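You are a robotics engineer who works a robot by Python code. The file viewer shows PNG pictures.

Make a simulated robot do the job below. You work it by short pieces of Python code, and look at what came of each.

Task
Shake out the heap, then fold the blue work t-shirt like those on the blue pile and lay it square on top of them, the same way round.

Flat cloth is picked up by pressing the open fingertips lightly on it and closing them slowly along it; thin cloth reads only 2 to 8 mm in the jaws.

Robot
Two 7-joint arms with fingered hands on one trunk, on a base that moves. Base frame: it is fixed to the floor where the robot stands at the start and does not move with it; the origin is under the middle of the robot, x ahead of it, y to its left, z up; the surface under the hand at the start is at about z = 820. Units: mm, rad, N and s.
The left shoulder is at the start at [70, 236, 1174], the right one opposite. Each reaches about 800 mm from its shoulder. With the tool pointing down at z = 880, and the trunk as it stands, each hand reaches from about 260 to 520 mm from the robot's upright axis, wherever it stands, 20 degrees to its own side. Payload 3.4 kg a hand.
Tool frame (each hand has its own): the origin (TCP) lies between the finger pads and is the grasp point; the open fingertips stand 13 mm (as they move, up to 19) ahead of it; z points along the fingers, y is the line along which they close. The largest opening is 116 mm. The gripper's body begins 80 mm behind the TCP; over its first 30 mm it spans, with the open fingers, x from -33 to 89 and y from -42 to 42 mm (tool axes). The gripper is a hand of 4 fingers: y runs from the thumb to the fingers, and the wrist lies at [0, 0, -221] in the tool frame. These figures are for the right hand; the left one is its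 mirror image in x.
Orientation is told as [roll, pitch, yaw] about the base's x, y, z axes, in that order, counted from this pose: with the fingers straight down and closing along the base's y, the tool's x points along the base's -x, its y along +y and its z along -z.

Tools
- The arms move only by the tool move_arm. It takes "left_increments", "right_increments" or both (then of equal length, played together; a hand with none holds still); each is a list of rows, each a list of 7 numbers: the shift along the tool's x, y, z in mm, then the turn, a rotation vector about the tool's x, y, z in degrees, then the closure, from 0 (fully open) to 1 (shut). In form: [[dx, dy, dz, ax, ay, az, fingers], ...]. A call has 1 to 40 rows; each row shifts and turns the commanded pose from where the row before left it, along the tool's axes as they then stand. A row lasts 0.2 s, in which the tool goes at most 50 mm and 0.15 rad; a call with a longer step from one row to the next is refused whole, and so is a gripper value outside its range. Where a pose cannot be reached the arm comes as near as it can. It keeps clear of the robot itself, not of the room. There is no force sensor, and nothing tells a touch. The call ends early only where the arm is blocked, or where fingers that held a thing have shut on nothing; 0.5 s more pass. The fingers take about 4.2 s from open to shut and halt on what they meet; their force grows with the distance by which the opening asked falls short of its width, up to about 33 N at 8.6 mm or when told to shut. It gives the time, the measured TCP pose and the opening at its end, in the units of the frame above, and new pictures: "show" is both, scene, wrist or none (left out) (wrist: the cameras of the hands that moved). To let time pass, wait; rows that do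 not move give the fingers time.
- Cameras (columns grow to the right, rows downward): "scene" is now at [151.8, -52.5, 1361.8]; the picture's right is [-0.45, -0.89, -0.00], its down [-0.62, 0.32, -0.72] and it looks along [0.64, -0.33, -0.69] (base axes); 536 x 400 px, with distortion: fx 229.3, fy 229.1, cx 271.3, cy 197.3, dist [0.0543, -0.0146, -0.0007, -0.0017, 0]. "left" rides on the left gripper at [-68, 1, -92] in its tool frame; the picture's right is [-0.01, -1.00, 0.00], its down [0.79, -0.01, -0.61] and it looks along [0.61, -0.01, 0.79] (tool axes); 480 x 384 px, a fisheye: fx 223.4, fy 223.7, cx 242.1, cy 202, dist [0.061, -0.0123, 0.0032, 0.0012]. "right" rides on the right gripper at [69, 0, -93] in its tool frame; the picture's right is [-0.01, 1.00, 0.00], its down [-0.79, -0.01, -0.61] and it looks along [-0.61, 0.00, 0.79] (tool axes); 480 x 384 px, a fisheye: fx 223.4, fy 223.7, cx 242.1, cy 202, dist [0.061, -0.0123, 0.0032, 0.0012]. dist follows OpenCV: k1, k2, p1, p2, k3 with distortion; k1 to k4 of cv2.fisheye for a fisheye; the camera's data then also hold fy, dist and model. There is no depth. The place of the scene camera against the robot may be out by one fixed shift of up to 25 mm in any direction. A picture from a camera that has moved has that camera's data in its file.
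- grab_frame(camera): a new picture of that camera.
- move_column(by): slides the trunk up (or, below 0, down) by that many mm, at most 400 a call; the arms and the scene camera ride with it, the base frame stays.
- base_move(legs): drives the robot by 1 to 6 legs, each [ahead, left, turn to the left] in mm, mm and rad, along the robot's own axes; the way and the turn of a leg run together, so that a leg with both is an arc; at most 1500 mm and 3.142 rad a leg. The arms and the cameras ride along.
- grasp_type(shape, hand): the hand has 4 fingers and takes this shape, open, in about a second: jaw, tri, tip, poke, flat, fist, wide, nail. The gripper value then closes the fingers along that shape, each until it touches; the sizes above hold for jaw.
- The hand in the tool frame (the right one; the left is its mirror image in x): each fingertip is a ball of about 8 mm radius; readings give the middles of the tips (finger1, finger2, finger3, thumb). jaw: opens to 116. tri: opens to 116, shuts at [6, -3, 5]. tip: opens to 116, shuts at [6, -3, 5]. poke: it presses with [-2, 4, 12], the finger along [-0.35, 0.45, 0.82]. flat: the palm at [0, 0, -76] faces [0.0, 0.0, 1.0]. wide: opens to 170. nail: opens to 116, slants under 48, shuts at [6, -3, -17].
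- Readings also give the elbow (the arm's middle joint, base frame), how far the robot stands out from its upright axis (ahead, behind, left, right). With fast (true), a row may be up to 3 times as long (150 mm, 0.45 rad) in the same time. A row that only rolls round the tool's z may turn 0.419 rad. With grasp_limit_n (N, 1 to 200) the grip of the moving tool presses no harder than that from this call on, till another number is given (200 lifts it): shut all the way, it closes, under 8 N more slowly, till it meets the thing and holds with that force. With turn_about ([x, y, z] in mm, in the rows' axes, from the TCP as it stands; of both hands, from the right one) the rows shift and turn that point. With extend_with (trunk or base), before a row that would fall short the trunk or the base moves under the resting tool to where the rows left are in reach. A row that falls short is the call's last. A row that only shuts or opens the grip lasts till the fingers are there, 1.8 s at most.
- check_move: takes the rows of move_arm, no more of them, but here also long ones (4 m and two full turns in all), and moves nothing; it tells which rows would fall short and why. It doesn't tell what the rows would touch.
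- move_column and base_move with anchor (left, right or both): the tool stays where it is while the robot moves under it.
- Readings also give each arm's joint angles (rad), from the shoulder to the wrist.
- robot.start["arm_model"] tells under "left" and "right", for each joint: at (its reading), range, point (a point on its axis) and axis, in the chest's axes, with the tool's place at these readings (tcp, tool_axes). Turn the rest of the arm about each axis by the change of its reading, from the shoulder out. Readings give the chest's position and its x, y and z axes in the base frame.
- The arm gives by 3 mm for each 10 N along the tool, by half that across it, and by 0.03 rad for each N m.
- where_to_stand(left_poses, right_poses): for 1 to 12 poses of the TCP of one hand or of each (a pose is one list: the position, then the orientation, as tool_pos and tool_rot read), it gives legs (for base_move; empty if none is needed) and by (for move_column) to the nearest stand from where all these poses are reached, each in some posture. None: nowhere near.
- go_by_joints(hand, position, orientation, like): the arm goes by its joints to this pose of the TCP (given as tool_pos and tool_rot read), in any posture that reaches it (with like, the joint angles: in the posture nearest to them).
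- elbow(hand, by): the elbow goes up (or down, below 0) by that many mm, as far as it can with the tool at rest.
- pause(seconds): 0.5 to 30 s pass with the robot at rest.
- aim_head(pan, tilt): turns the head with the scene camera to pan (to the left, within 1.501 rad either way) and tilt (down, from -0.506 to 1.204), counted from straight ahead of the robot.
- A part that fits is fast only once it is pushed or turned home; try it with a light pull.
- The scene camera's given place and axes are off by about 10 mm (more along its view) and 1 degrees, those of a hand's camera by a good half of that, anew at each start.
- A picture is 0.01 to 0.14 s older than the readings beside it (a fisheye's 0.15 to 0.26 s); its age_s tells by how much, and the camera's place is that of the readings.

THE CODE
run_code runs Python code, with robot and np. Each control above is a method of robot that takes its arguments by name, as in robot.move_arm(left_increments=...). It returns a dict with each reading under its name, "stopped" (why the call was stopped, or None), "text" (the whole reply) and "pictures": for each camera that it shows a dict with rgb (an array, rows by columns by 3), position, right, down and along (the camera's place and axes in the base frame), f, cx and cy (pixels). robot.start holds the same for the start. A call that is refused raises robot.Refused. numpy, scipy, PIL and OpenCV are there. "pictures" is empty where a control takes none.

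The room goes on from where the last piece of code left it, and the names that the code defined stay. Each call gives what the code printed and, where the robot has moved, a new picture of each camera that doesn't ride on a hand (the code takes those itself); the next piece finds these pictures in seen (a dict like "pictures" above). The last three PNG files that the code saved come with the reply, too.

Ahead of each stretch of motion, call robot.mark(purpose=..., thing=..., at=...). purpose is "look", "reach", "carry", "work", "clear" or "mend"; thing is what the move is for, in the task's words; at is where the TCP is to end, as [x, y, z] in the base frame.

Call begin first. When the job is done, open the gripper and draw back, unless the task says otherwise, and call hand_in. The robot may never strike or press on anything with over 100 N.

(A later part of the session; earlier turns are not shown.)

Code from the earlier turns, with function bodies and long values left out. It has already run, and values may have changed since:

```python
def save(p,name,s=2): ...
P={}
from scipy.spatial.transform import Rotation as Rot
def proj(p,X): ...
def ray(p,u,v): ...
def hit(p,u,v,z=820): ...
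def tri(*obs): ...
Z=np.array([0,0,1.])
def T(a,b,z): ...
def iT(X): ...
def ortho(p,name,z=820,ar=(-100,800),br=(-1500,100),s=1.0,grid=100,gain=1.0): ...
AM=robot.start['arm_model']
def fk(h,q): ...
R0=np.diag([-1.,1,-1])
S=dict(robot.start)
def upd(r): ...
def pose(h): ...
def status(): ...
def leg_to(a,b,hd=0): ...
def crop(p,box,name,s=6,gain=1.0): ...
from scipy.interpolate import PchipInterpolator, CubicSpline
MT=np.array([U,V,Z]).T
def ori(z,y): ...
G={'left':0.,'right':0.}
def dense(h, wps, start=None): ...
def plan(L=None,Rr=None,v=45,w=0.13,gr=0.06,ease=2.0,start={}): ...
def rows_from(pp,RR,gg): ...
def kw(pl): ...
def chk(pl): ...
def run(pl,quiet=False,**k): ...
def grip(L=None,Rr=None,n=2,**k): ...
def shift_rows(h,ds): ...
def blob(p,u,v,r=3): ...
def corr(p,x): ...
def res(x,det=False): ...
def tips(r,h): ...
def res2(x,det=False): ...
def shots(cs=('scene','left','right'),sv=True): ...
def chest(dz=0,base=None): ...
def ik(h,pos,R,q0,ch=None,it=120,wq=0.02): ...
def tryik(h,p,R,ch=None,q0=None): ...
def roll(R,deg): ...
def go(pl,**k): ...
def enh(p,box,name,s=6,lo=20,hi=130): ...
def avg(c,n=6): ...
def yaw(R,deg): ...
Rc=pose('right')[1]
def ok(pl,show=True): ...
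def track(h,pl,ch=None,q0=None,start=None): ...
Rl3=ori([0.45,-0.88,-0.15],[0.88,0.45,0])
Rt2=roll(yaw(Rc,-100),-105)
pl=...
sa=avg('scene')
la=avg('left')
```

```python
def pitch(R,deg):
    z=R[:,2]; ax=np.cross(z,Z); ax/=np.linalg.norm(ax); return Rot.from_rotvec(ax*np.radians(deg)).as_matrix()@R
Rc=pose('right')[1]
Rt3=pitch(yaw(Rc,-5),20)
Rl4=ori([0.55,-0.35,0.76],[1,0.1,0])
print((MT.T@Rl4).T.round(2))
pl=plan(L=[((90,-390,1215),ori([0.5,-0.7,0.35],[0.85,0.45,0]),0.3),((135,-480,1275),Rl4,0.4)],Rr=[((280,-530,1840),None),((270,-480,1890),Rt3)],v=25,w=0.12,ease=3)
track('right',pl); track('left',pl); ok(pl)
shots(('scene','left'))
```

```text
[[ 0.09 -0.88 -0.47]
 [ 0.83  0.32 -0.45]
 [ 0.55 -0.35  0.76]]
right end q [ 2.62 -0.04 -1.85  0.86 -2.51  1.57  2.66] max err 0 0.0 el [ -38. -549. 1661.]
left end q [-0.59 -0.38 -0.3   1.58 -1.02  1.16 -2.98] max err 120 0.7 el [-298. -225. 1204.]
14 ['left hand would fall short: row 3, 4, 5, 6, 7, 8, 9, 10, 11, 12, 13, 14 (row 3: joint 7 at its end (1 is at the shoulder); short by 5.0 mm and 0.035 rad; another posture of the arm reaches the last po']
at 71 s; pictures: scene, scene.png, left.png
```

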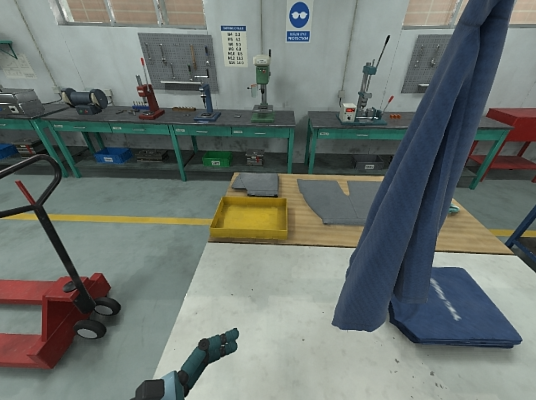

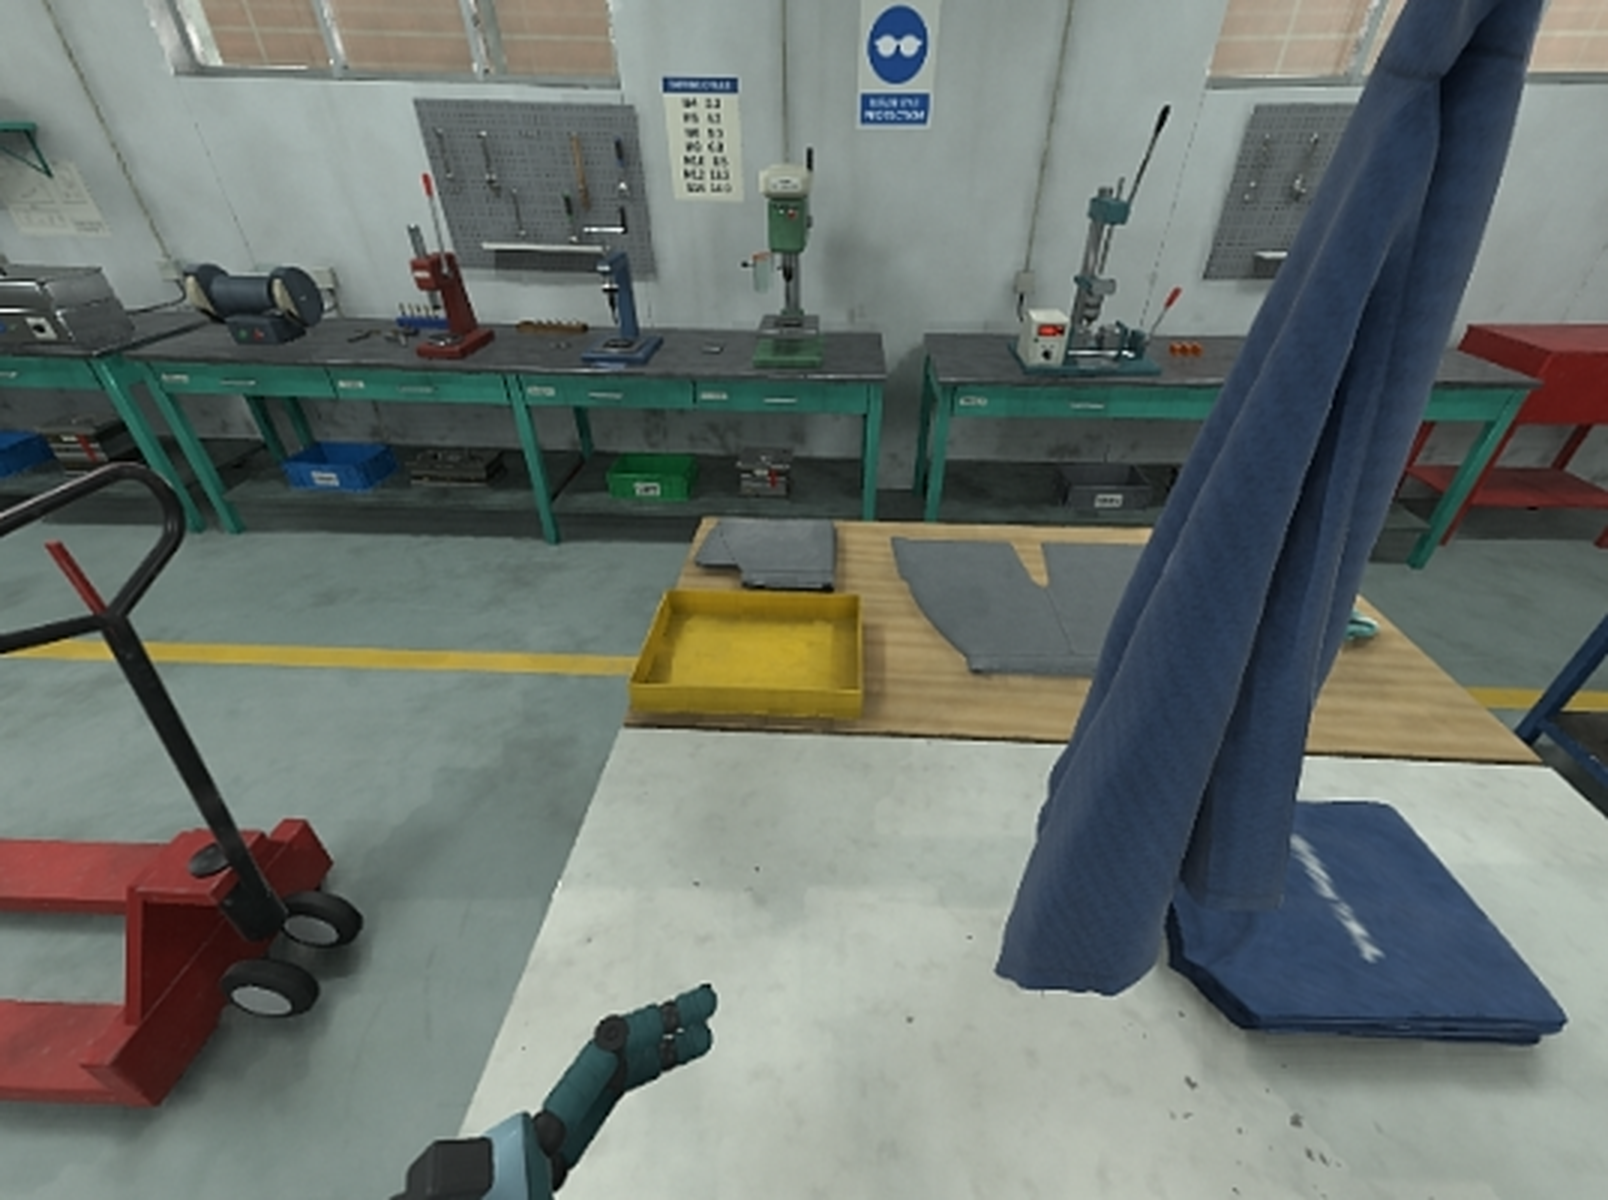

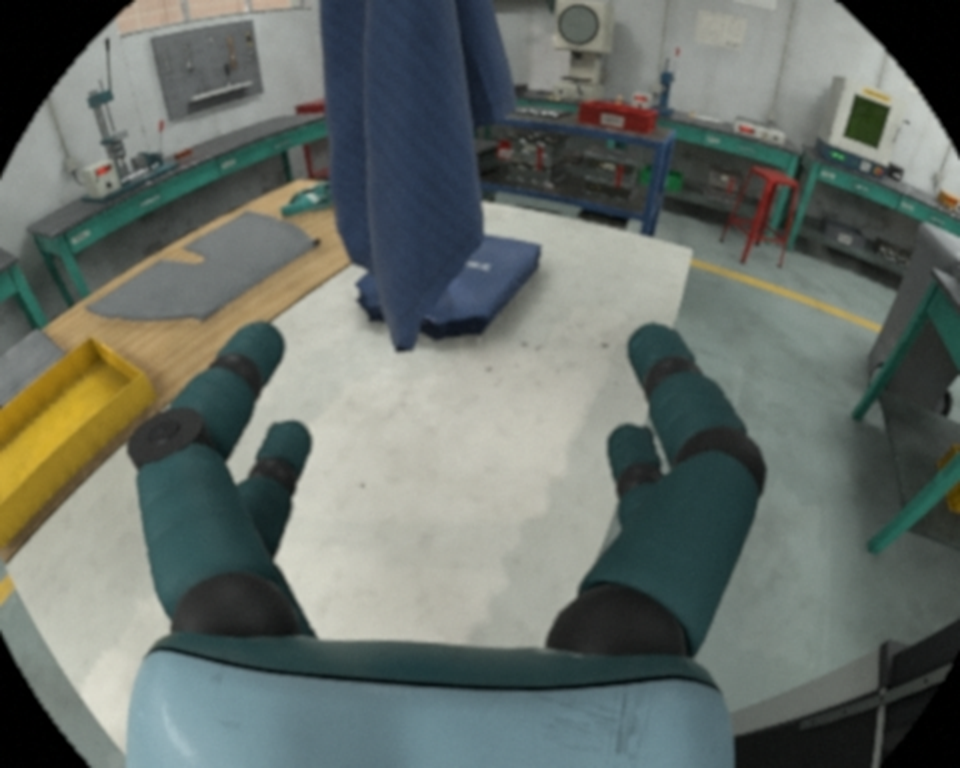

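```python
P10=dict(P)
for n,a,b in [('low',(332.5,324),(201,175)),('Bcorner',(427,302),(257,55)),('B2',(399,301),(244,61))]:
    X,e=tri((P['scene'],*a),(P['left'],*b)); print(n,iT(X).round(),e)
rng=np.random.default_rng(0)
def sols(h,p,R,ch=None,n=25):
    lim=np.array(AM[h]['range']); out=[]
    for i in range(n):
        q0=rng.uniform(lim[:,0],lim[:,1]); q0[:4]=np.array([1.0,0.6,-0.8,1.4])+rng.normal(0,.4,4)
        q,e,er,el=ik(h,T(*p),R,q0,ch,it=70)
        if e<2 and er<.02 and not any(np.abs(q-o).max()<0.6 for o in out): out.append(q); print('  ',q.round(2),el.round())
    return out
print('pre'); sols('left',(135,-480,1275),Rl4)
print('grasp'); sols('left',(185,-525,1360),Rl4)
crop(P['left'],(215,0,275,80),'a.png',12,1.9)
```

```text
low [ 262. -492. 1025.] [0.4, 0.4]
Bcorner [ 209. -625. 1226.] [0.3, 0.3]
B2 [ 211. -576. 1222.] [0.8, 0.8]
pre
   [ 0.52  0.1  -1.55  1.43  1.07  1.3   1.46] [ -44. -115. 1190.]
   [-0.05 -0.12 -0.87  1.43  0.13  0.98  1.96] [-176. -169. 1159.]
   [ 0.48  0.1  -1.5   1.43 -2.12 -1.26 -1.66] [ -53. -116. 1185.]
   [-0.28 -0.38 -0.56  1.43  2.67 -1.03 -0.81] [-227. -231. 1183.]
grasp
   [ 0.39 -0.12 -1.14  1.41  0.79  0.9   1.56] [ -68. -172. 1185.]
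   [ 0.82 -0.03 -1.59  1.41 -1.73 -1.25 -1.79] [  18. -151. 1242.]
at 71 s; pictures: a.png
```

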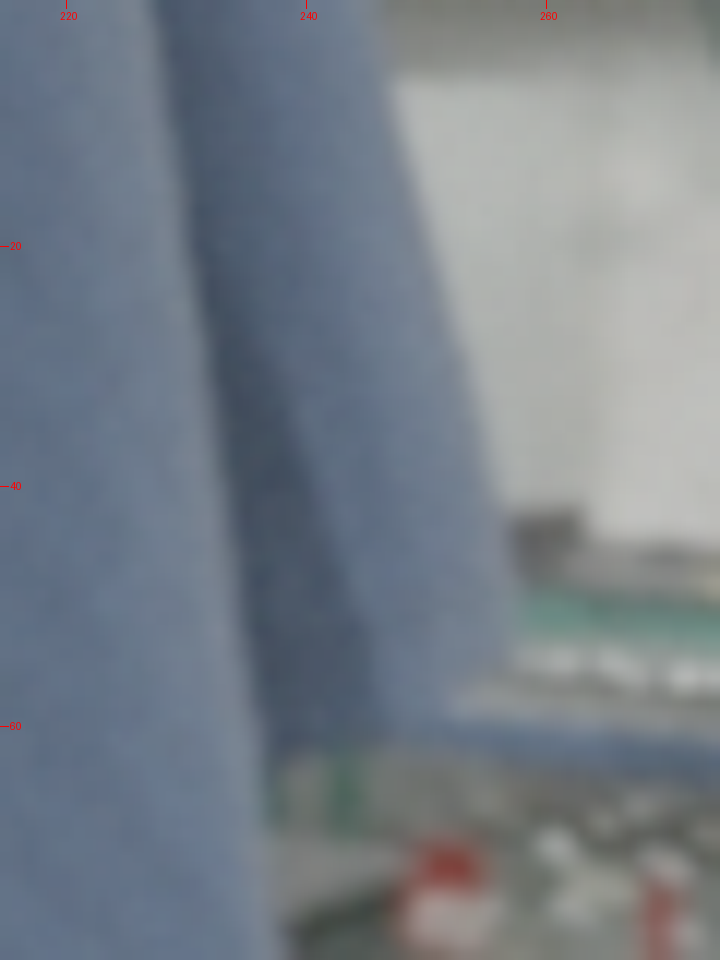

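```python
Rt3=pitch(Rc,10)
Rl4=ori([0.5,-0.45,0.74],[1,0.05,0]); print((MT.T@Rl4).T.round(2))
pl=plan(Rr=[((285,-500,1850),Rt3)],v=20,ease=3)
def rpy(R): return Rot.from_matrix(R@R0).as_euler('xyz').tolist()
q=tryik('left',(160,-505,1250),Rl4,q0=[0.48,0.1,-1.5,1.43,-2.12,-1.26,-1.66]); tryik('left',(204,-535,1325),Rl4,q0=q)
robot.mark(purpose='reach',thing='hem corner of the t-shirt',at=T(204,-535,1325).tolist())
go(pl,quiet=True)
r=upd(robot.go_by_joints(hand='left',position=T(160,-505,1250).tolist(),orientation=rpy(Rl4),like=q.tolist())); status()
shots(('scene','left'))
```

```text
[[ 0.04 -0.84 -0.54]
 [ 0.87  0.3  -0.4 ]
 [ 0.5  -0.45  0.74]]
left (160, -505, 1250) q [ 0.64  0.03 -1.63  1.23 -2.03 -1.3  -1.57] err 0 0.0 el [ -20. -134. 1207.]
left (204, -535, 1325) q [ 0.79 -0.03 -1.56  1.26 -1.88 -1.17 -1.61] err 0 0.0 el [  13. -151. 1237.]
Traceback (most recent call last):
  File "code35", line 9, in <module>
    r=upd(robot.go_by_joints(hand='left',position=T(160,-505,1250).tolist(),orientation=rpy(Rl4),like=q.tolist())); status()
          ~~~~~~~~~~~~~~~~~~^^^^^^^^^^^^^^^^^^^^^^^^^^^^^^^^^^^^^^^^^^^^^^^^^^^^^^^^^^^^^^^^^^^^^^^^^^^^^^^^^^^^^
Refused: it found no way there; nothing moved
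at 74 s; pictures: scene
```

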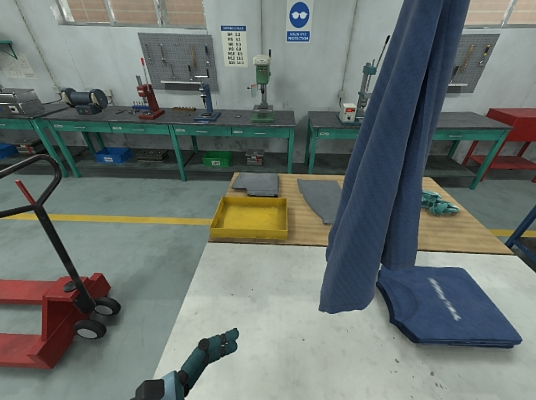

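```python
def jpath(h,qs,g,n_per=None,v=35,w=0.12):
    c,A=chest(); qs=[np.array(S[h+'_joint angles'])]+[np.array(q) for q in qs]
    s=np.linspace(0,len(qs)-1,400); Q=CubicSpline(np.arange(len(qs)),np.array(qs),bc_type='natural')(s) if len(qs)>2 else qs[0]+np.outer(s,qs[1]-qs[0])
    F=[fk(h,q)[:2] for q in Q]; pp=np.array([c+A@f[0] for f in F]); RR=np.array([A@f[1] for f in F])
    p0,Rs=pose(h); pp+=np.outer(1-s/s[-1],p0-pp[0]); rr=Rot.from_matrix(RR)
    cost=np.maximum(np.linalg.norm(np.diff(pp,axis=0),axis=1)/v,(rr[:-1].inv()*rr[1:]).magnitude()/w); cc=np.r_[0,np.cumsum(cost)]
    N=int(np.ceil(cc[-1]))+1; idx=np.round(np.interp(np.linspace(0,cc[-1],N+1),cc,np.arange(400))).astype(int)
    RR[0]=Rs
    print([iT(p).round().tolist() for p in pp[idx][::3]])
    return {h:rows_from(pp[idx],RR[idx],np.linspace(G[h],g,N+1))}
pl=jpath('left',[q],0.35); chk(pl)
print(robot.where_to_stand(left_poses=[T(204,-535,1325).tolist()+rpy(Rl4),T(160,-505,1250).tolist()+rpy(Rl4)]))
```

```text
[[81.0, -300.0, 1200.0], [141.0, -316.0, 1184.0], [193.0, -356.0, 1170.0], [217.0, -434.0, 1183.0], [194.0, -487.0, 1221.0], [160.0, -504.0, 1250.0]]
15 rows: left hand would fall short: row 8, 9, 10, 11, 12, 13, 14, 15 (row 8: the arm would meet the robot's body; short by 14.0 mm and 0.052 rad; another posture of the arm reaches the last pose; with extend_with the robot looks for a place from which the rows are in reach)
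left fingertips at the last pose, as now bent (base frame): [[488.0, -463.0, 1239.0], [477.0, -493.0, 1219.0], [373.0, -489.0, 1266.0], [383.0, -459.0, 1285.0]]
{'stopped': None, 'text': 'legs: []\nby: -100.0', 'legs': [], 'by': -100.0, 'pictures': {}}
at 76 s; pictures: scene
```

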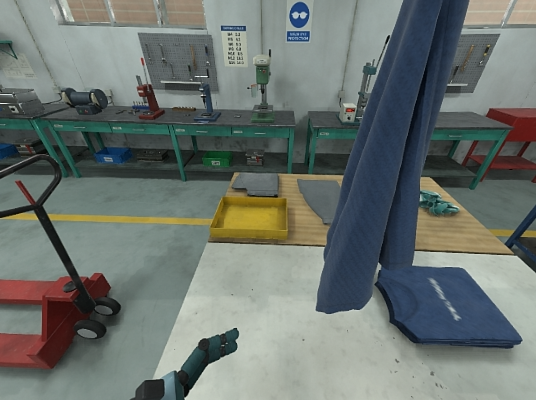

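```python
shots(('scene','left'),False); P11=dict(P)
crop(P['scene'],(300,170,440,330),'a.png',7,1.9); crop(P['left'],(150,0,330,170),'b.png',6,1.9)
for zz in([0.42,-0.6,0.68],[0.35,-0.7,0.62],[0.3,-0.8,0.52]):
    Rl5=ori(zz,[-1,-0.05,0]); zz=np.array(zz)/np.linalg.norm(zz); tg=np.array([204,-535,1325.])
    Rm=roll(ori([0.5,-0.8,0.3],[0.85,0.5,0]),-95)
    pl=plan(L=[((110,-390,1225),Rm,0.3),(tuple(tg-70*zz-[10,0,20]),Rl5,0.4),(tuple(tg),Rl5,0.4)],v=30,w=0.145)
    track('left',pl); ok(pl)
```

```text
left end q [ 0.32 -0.1  -0.91  1.37  0.14  0.67 -1.09] max err 0 0.0 el [ -80. -164. 1178.]
30 OK
left end q [ 0.35 -0.04 -0.88  1.44 -0.07  0.58 -0.9 ] max err 0 0.0 el [ -71. -148. 1179.]
29 OK
left end q [ 0.4   0.04 -0.89  1.52 -0.28  0.47 -0.68] max err 0 0.0 el [ -58. -126. 1183.]
29 OK
at 76 s; pictures: scene, a.png, b.png
```

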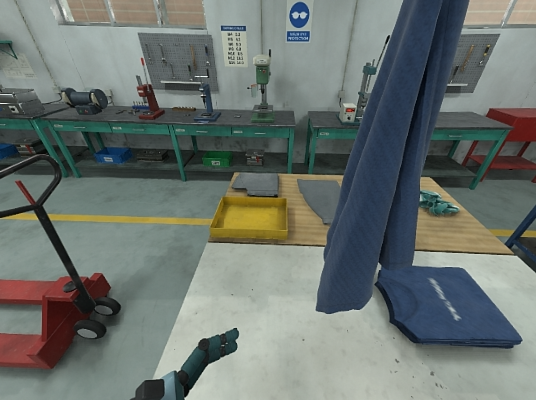

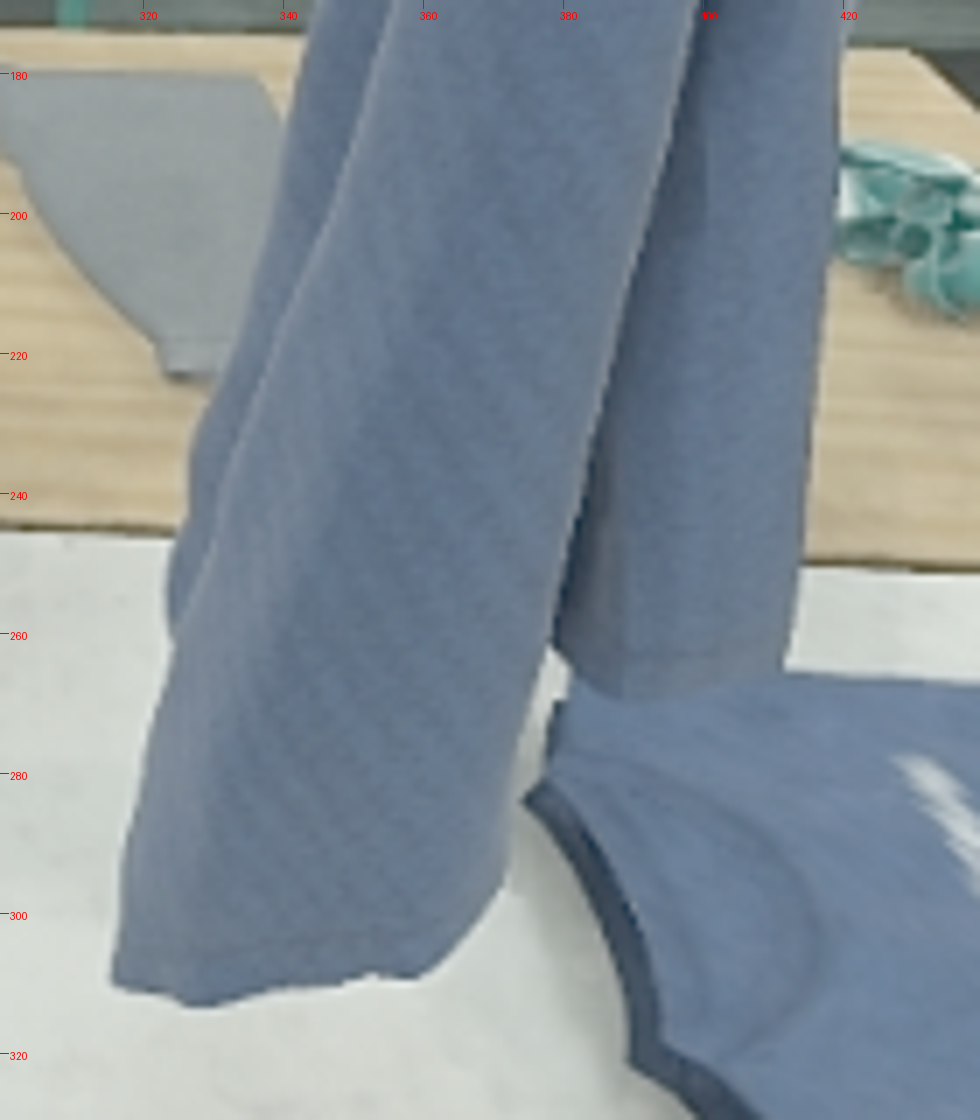

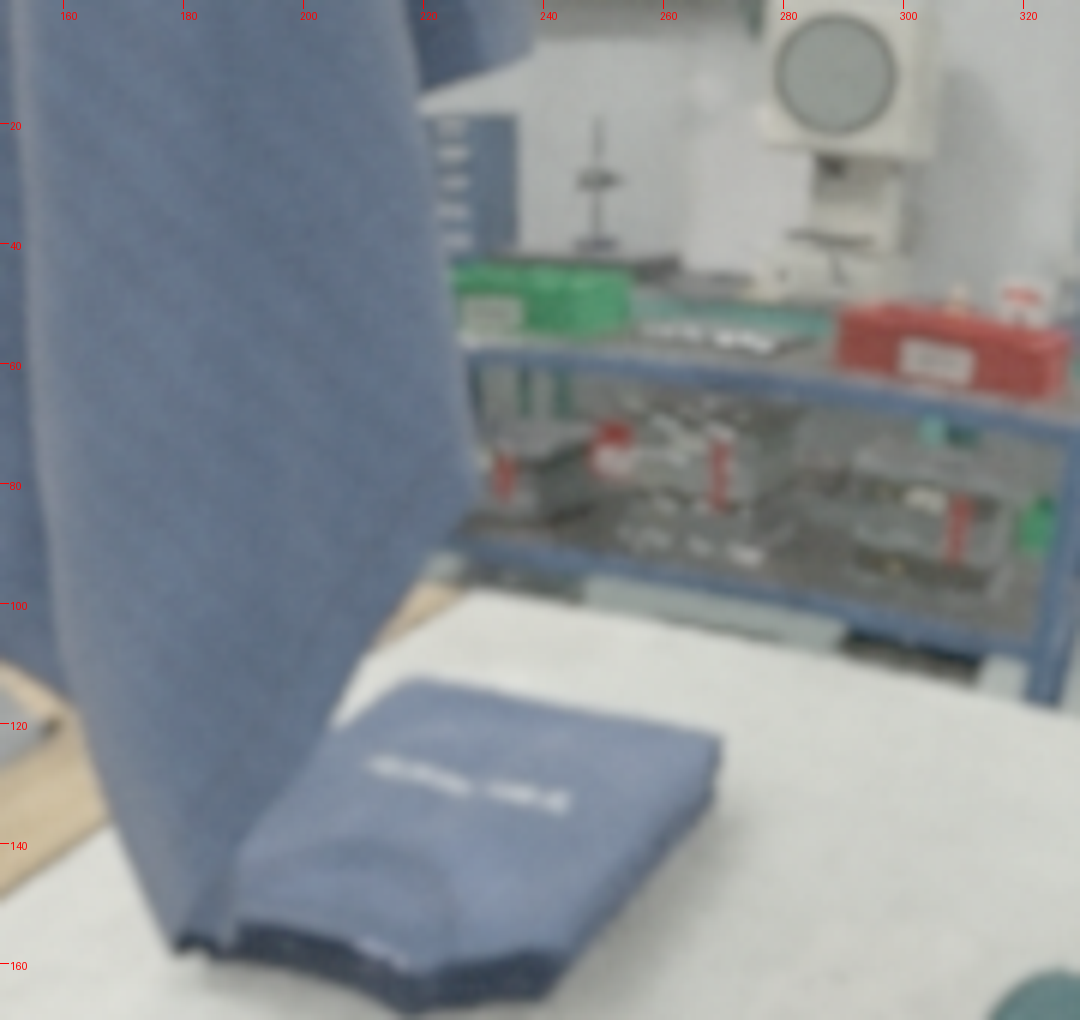

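```python
for n,a,b in [('low',(315,310),(179,158)),('lobe',(358,309),(228,83)),('Bcorner',(410,268),(238,8)),('B2',(388,269),(226,13))]:
    X,e=tri((P['scene'],*a),(P['left'],*b)); print(n,iT(X).round(),e)
zz=np.array([0.42,-0.6,0.68]); zz/=np.linalg.norm(zz); Rl5=ori(zz,[-1,-0.05,0]); print((MT.T@Rl5).T.round(2))
X,e=tri((P['scene'],410,268),(P['left'],238,8)); cB=iT(X)
tg=cB+[0,18,22]
pl=plan(L=[((105,-390,1220),Rm,0.25),(tuple(tg-70*zz-[20,0,20]),Rl5,0.35)],v=30,w=0.145)
go(pl); shots(('scene','left'))
```

```text
low [ 253. -437. 1101.] [1.2, 1.2]
lobe [ 199. -502. 1205.] [0.1, 0.1]
Bcorner [ 218. -571. 1308.] [1.1, 1.1]
B2 [ 219. -538. 1300.] [0.9, 0.9]
[[-0.04  0.74  0.67]
 [-0.91 -0.31  0.29]
 [ 0.42 -0.6   0.68]]
t 82.4 base [-255. -353.] head 0.002 chest z 1428.8 stopped None
left [ 168.8 -512.1 1261.5] z [ 0.42 -0.6   0.68] y [-0.91 -0.31  0.29] w 74.9 q [ 0.09 -0.09 -0.8   1.37 -0.15  0.83 -0.96] el [-136. -162. 1162.]
right [ 283.5 -502.4 1850.1] z [ 0.77 -0.61  0.18] y [ 0.62  0.78 -0.  ] w 0.0 q [ 2.62  0.1  -1.8   1.03 -2.38  1.62  2.7 ] el [ -39. -588. 1664.]
at 83 s; pictures: scene, scene.png, left.png
```

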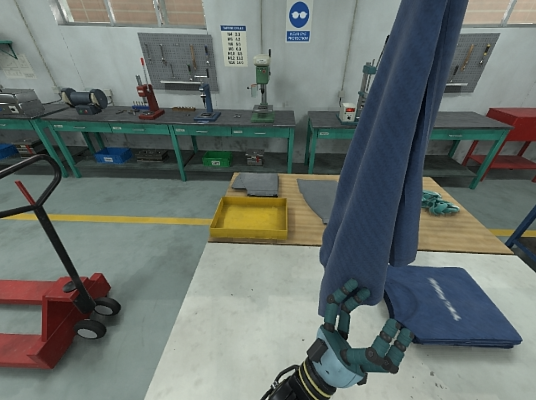

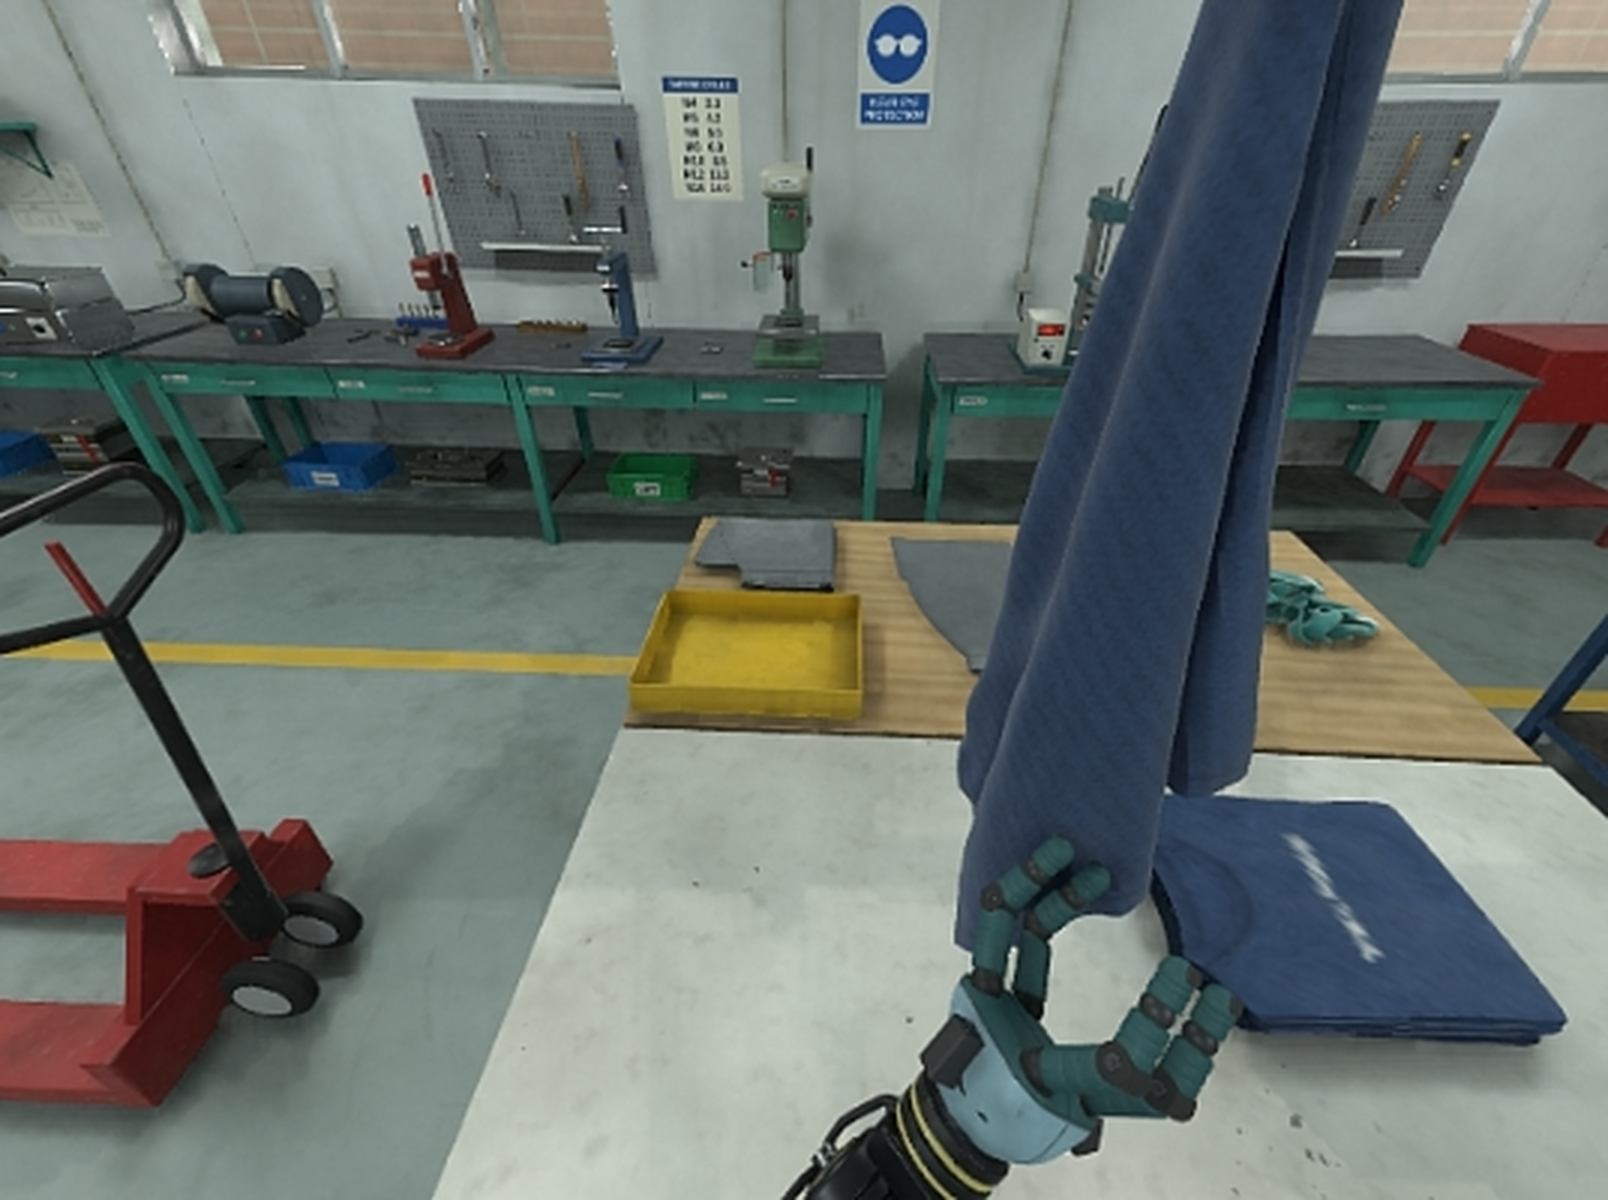

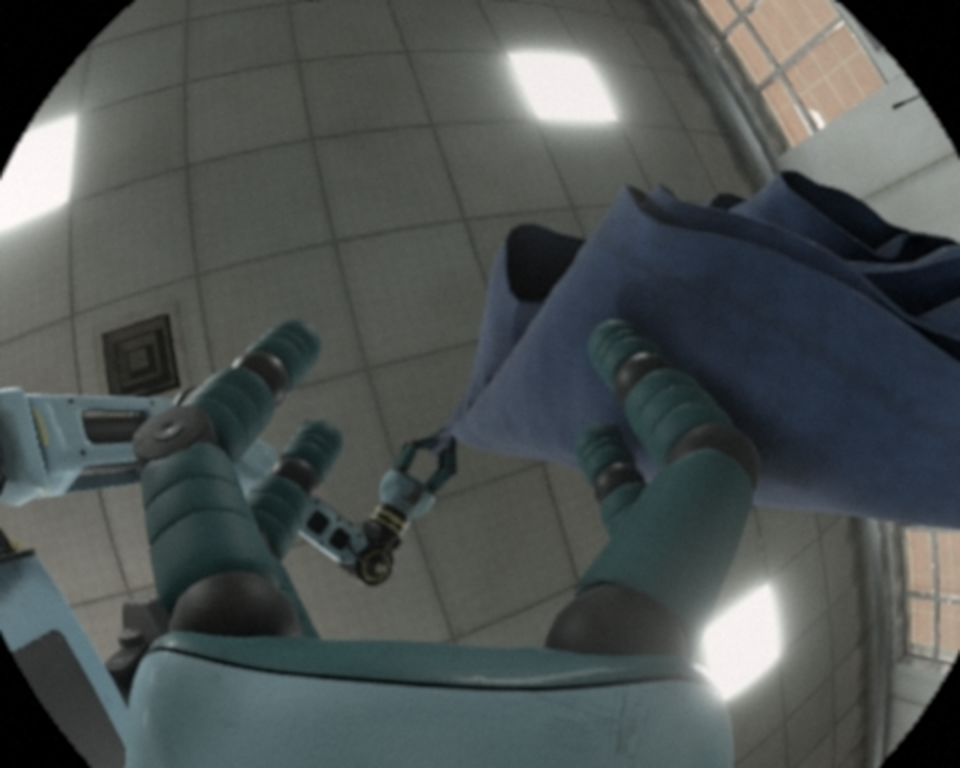

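```python
sa=avg('scene',3); la=avg('left',3); P12=dict(scene=sa,left=la)
crop(la,(215,70,420,230),'a.png',7,2.0); enh(sa,(370,150,440,290),'b.png',8,25,100)
for n,a,b in [('c',(415,259),(262,112)),('c',(415,259),(255,120)),('B2',(403,264),(254,140)),('B3',(393,263),(266,151)),('lobe',(380,300),(314,92))]:
    X,e=tri((sa,*a),(la,*b)); print(n,iT(X).round(),e)
for uv in[(254,120),(262,112),(290,119),(255,140),(266,151)]: print(uv,iT(hit(la,*uv,1305)).round())
print(iT(la['position']).round())
```

```text
c [ 238. -590. 1308.] [0.3, 0.3]
c [ 232. -586. 1314.] [0.8, 0.8]
B2 [ 222. -565. 1310.] [2.0, 2.0]
B3 [ 227. -551. 1305.] [2.1, 2.1]
lobe [ 214. -550. 1213.] [4.2, 4.2]
(254, 120) [ 226. -583. 1305.]
(262, 112) [ 236. -589. 1305.]
(290, 119) [ 262. -578. 1305.]
(255, 140) [ 220. -565. 1305.]
(266, 151) [ 226. -553. 1305.]
[ 136. -513. 1141.]
at 84 s; pictures: a.png, b.png
```

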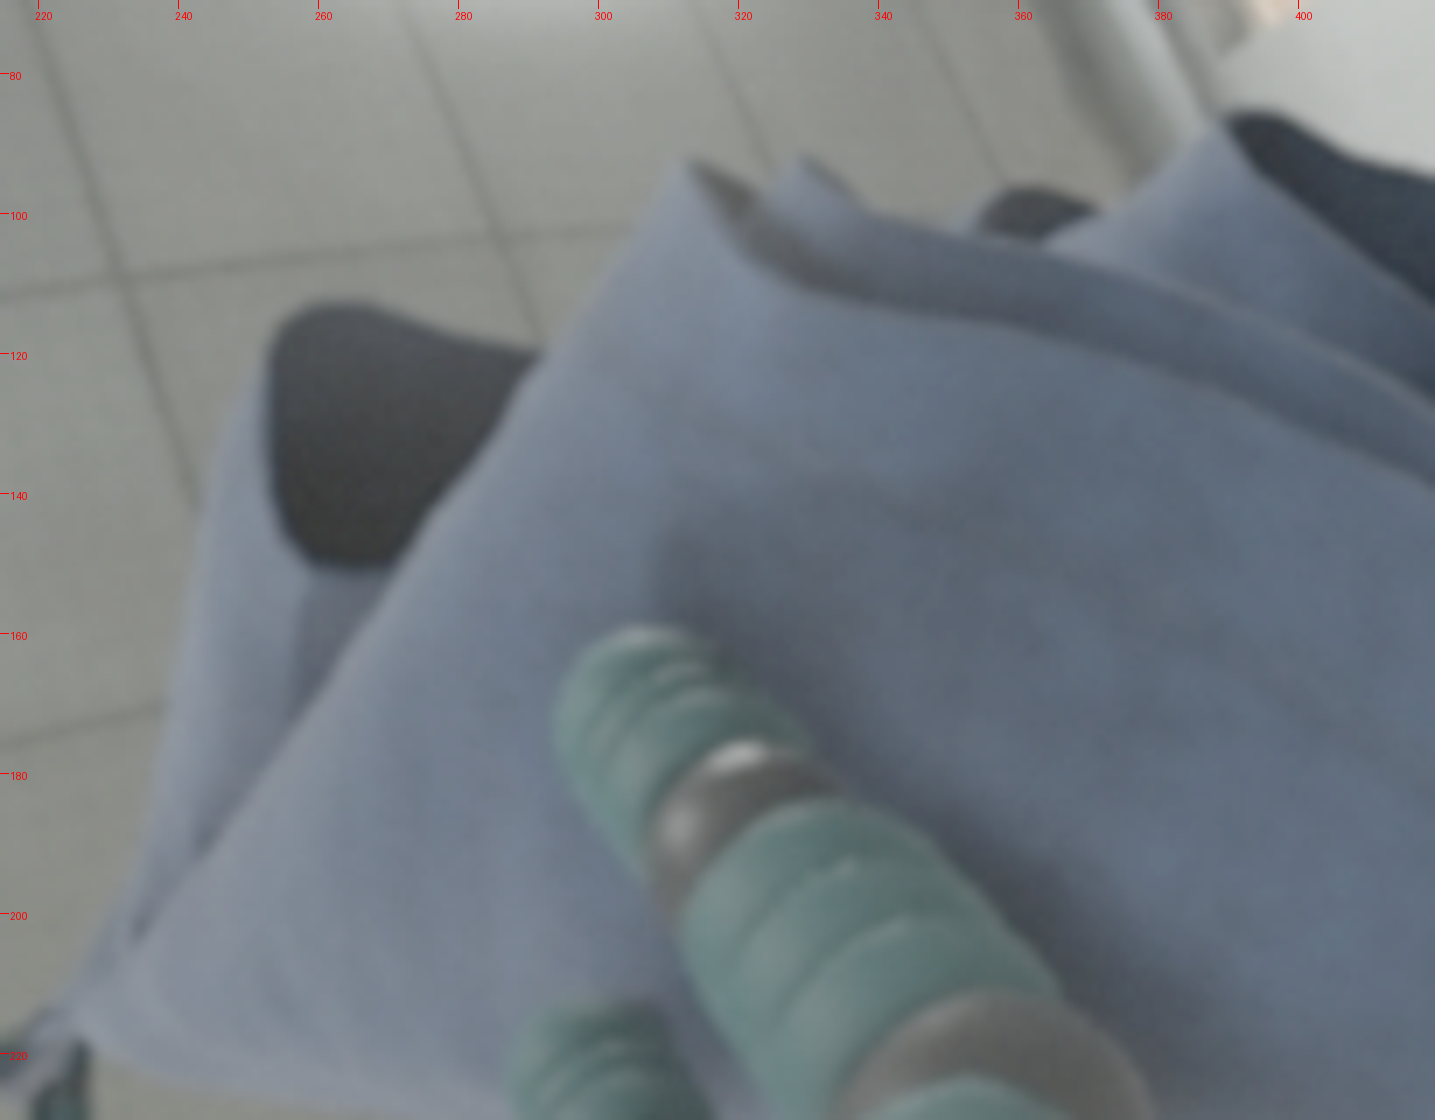

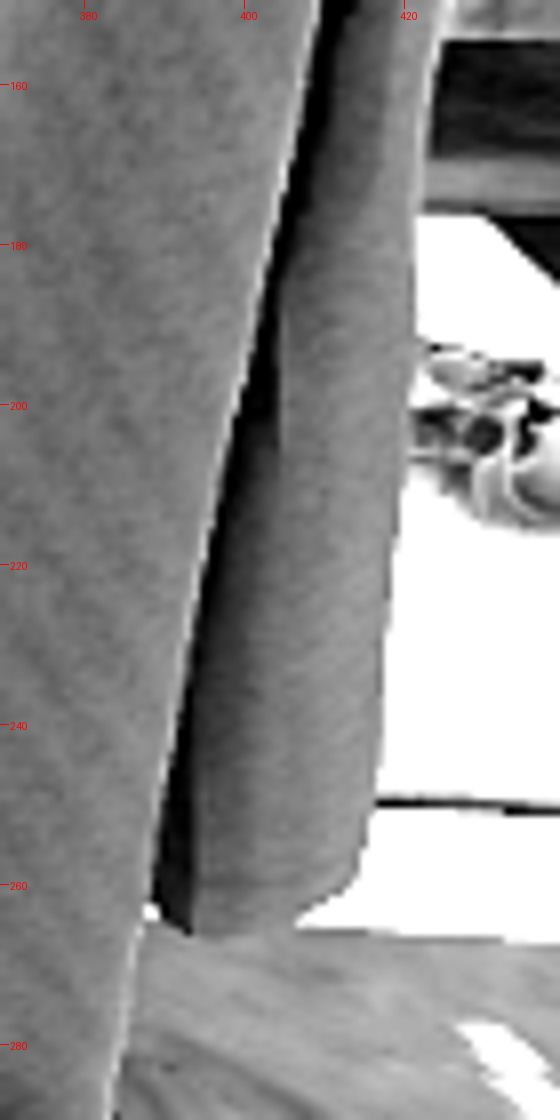

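```python
zz=np.array([0.75,-0.33,0.55]); zz/=np.linalg.norm(zz); Rl6=ori(zz,[-0.35,-0.93,0]); print((MT.T@Rl6).T.round(2))
pl=plan(L=[((165,-535,1295),Rl6,0.42),((228,-558,1330),Rl6,0.42)],v=30,w=0.12)
track('left',pl)
if ok(pl):
    run(plan(L=[((165,-535,1295),Rl6,0.42)],v=30,w=0.12)); shots(('scene','left'))
```

```text
[[-0.52  0.2   0.83]
 [-0.39 -0.92 -0.03]
 [ 0.76 -0.33  0.56]]
left end q [ 0.15 -0.38 -0.86  1.31  0.58  0.63 -2.5 ] max err 12 0.03 el [-125. -238. 1189.]
12 OK
t 89.0 base [-255. -353.] head 0.002 chest z 1428.8 stopped None
left [ 164.8 -534.5 1295.1] z [ 0.76 -0.33  0.56] y [-0.38 -0.92 -0.03] w 67.3 q [ 0.26 -0.1  -1.26  1.49  1.12  0.94 -2.81] el [-103. -171. 1171.]
right [ 284.1 -502.7 1849.9] z [ 0.77 -0.61  0.18] y [ 0.62  0.78 -0.  ] w 0.0 q [ 2.62  0.1  -1.8   1.03 -2.38  1.62  2.7 ] el [ -39. -588. 1664.]
at 89 s; pictures: scene, scene.png, left.png
```

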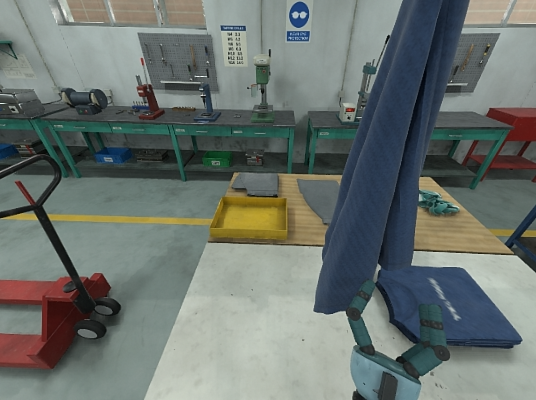

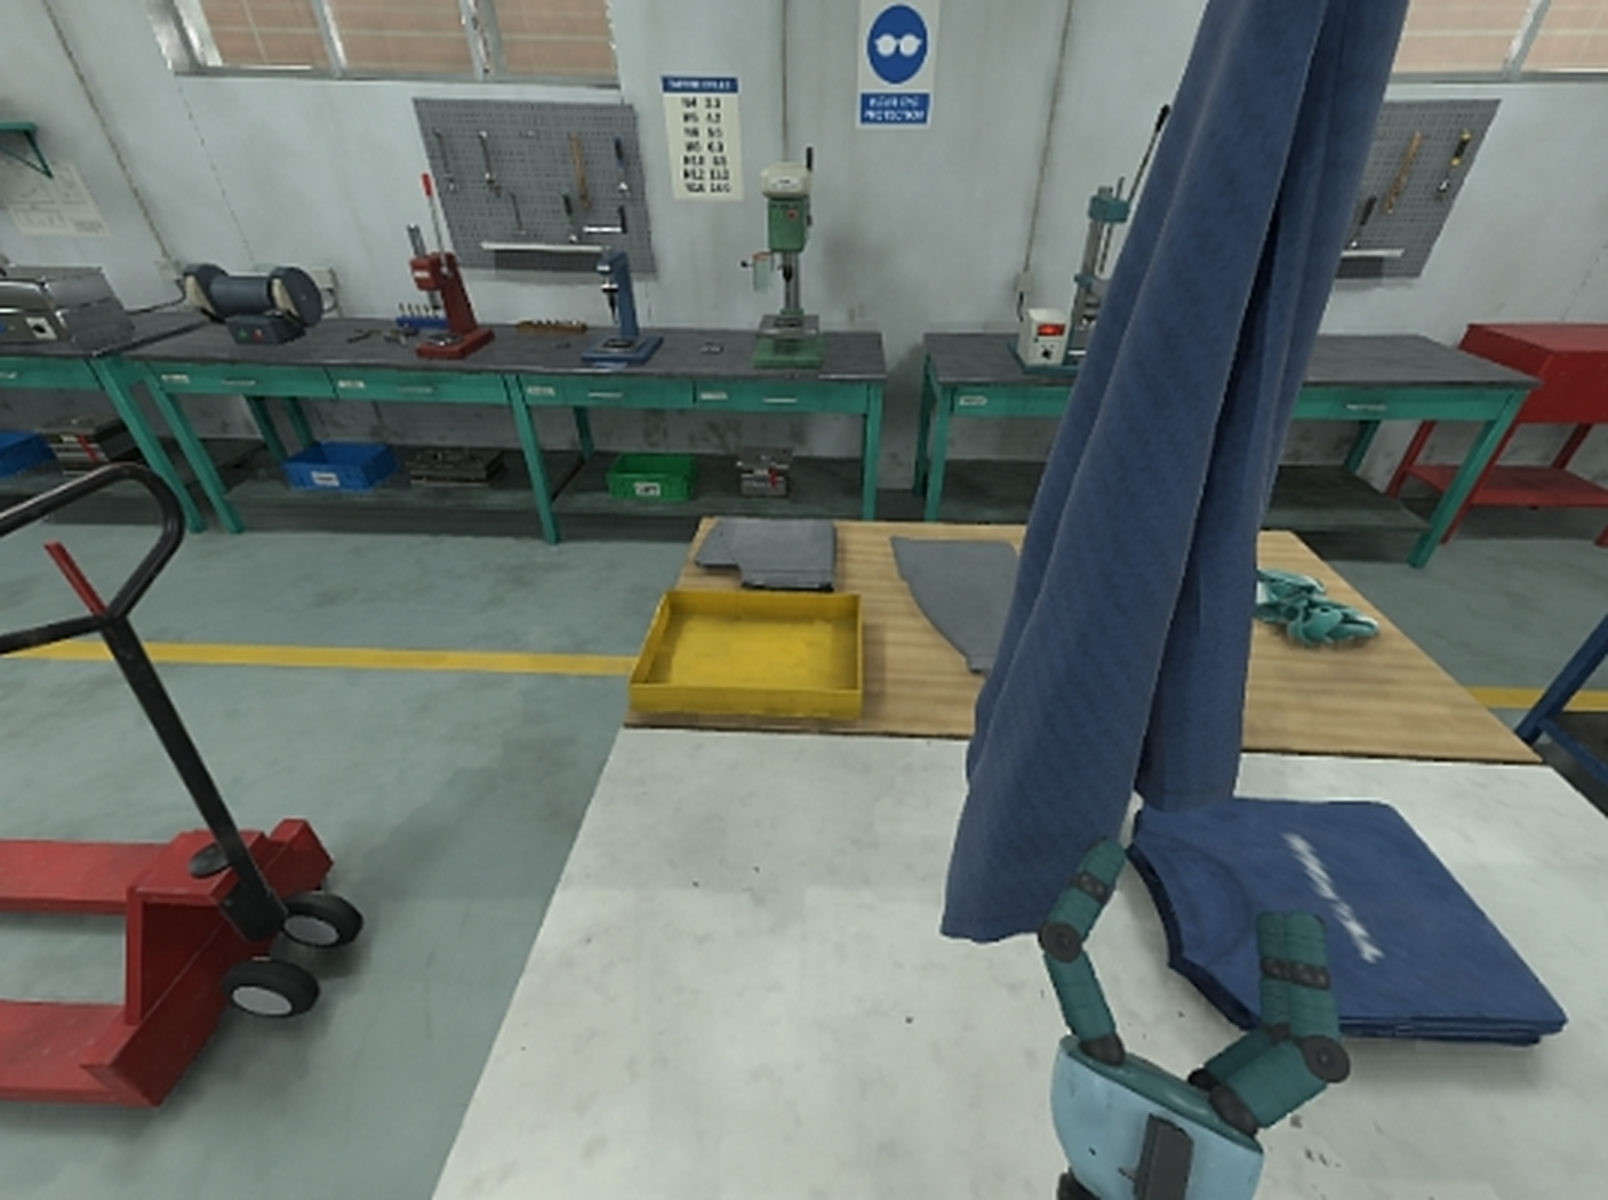

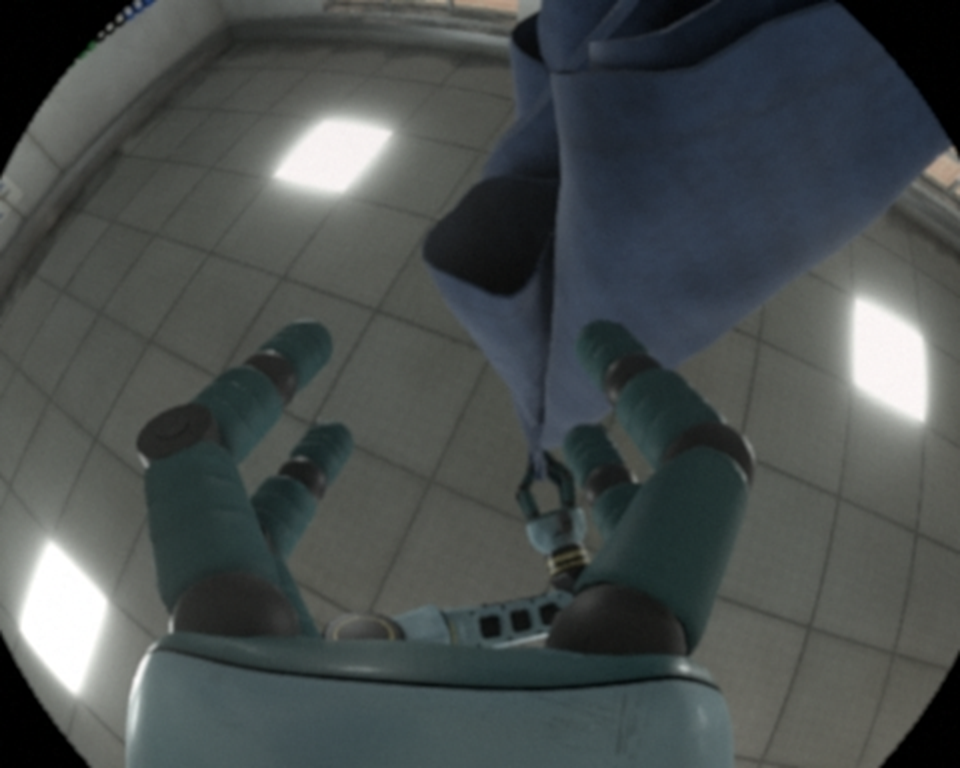

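```python
shots(('scene','left'),False); P13=dict(P)
for n,a,b in [('c',(410,267),(212,124)),('B2',(387,269),(254,147))]:
    X,e=tri((P['scene'],*a),(P['left'],*b)); print(n,iT(X).round(),e)
for uv in[(212,124),(240,91),(277,88),(254,147),(277,115),(275,150)]: print(uv,iT(hit(P['left'],*uv,1303)).round())
crop(P['left'],(190,0,330,230),'a.png',5,2.0)
```

```text
c [ 223. -577. 1303.] [0.0, 0.0]
B2 [ 216. -539. 1302.] [2.6, 2.6]
(212, 124) [ 223. -577. 1303.]
(240, 91) [ 262. -571. 1303.]
(277, 88) [ 277. -544. 1303.]
(254, 147) [ 215. -541. 1303.]
(277, 115) [ 249. -535. 1303.]
(275, 150) [ 218. -527. 1303.]
at 89 s; pictures: a.png
```

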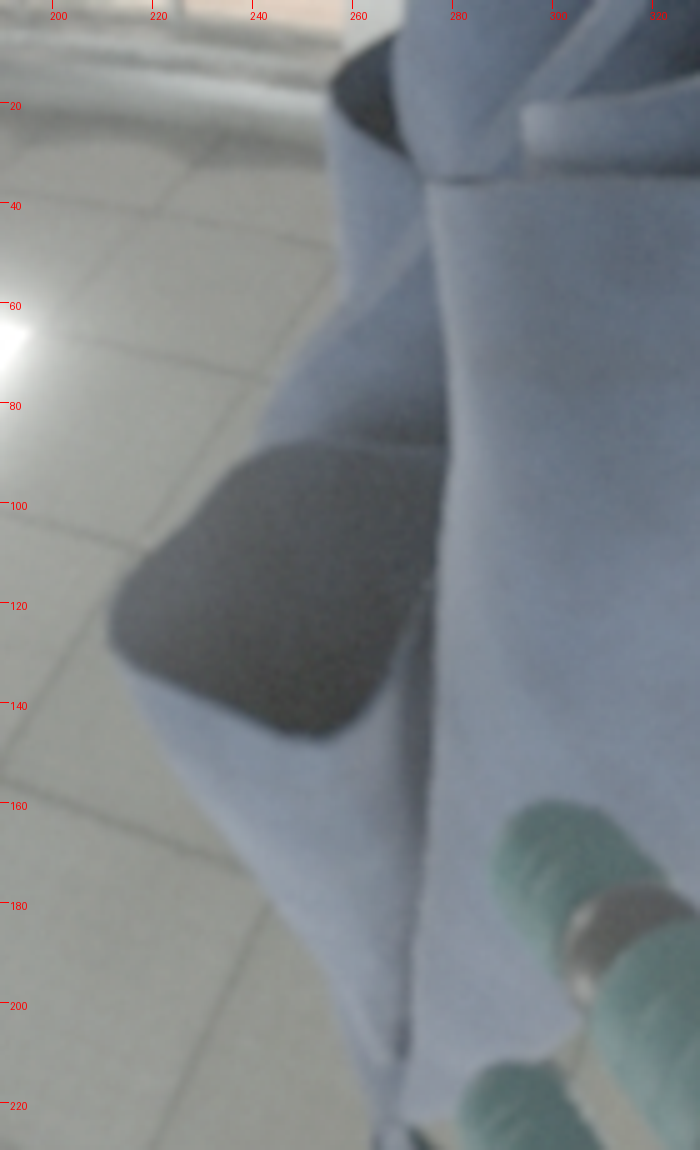

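```python
go(plan(L=[((195,-560,1305),Rl6,0.42),((243,-561,1328),Rl6,0.42)],v=25,ease=1.5),quiet=True)
shots(('left',),False); crop(P['left'],(120,0,400,260),'a.png',4,1.8)
grip(L=1.0,n=2); print(S['left_fingertips'])
shots(('scene','left'))
```

```text
t 95.2 base [-255. -353.] head 0.002 chest z 1429.1 stopped None
left [ 242.5 -561.7 1328.2] z [ 0.76 -0.34  0.56] y [-0.39 -0.92 -0.02] w 0.0 q [ 0.64 -0.19 -1.34  1.25  1.45  1.02 -2.78] el [ -19. -196. 1222.]
right [ 284. -503. 1850.] z [ 0.77 -0.61  0.18] y [ 0.62  0.78 -0.  ] w 0.0 q [ 2.62  0.1  -1.8   1.04 -2.38  1.62  2.7 ] el [ -39. -588. 1665.]
[[-19.0, 10.5, 6.1], [19.0, -1.6, 1.3], [19.3, -11.3, 3.7], [-18.1, -4.3, 5.1]]
at 95 s; pictures: scene, a.png, scene.png, left.png
```

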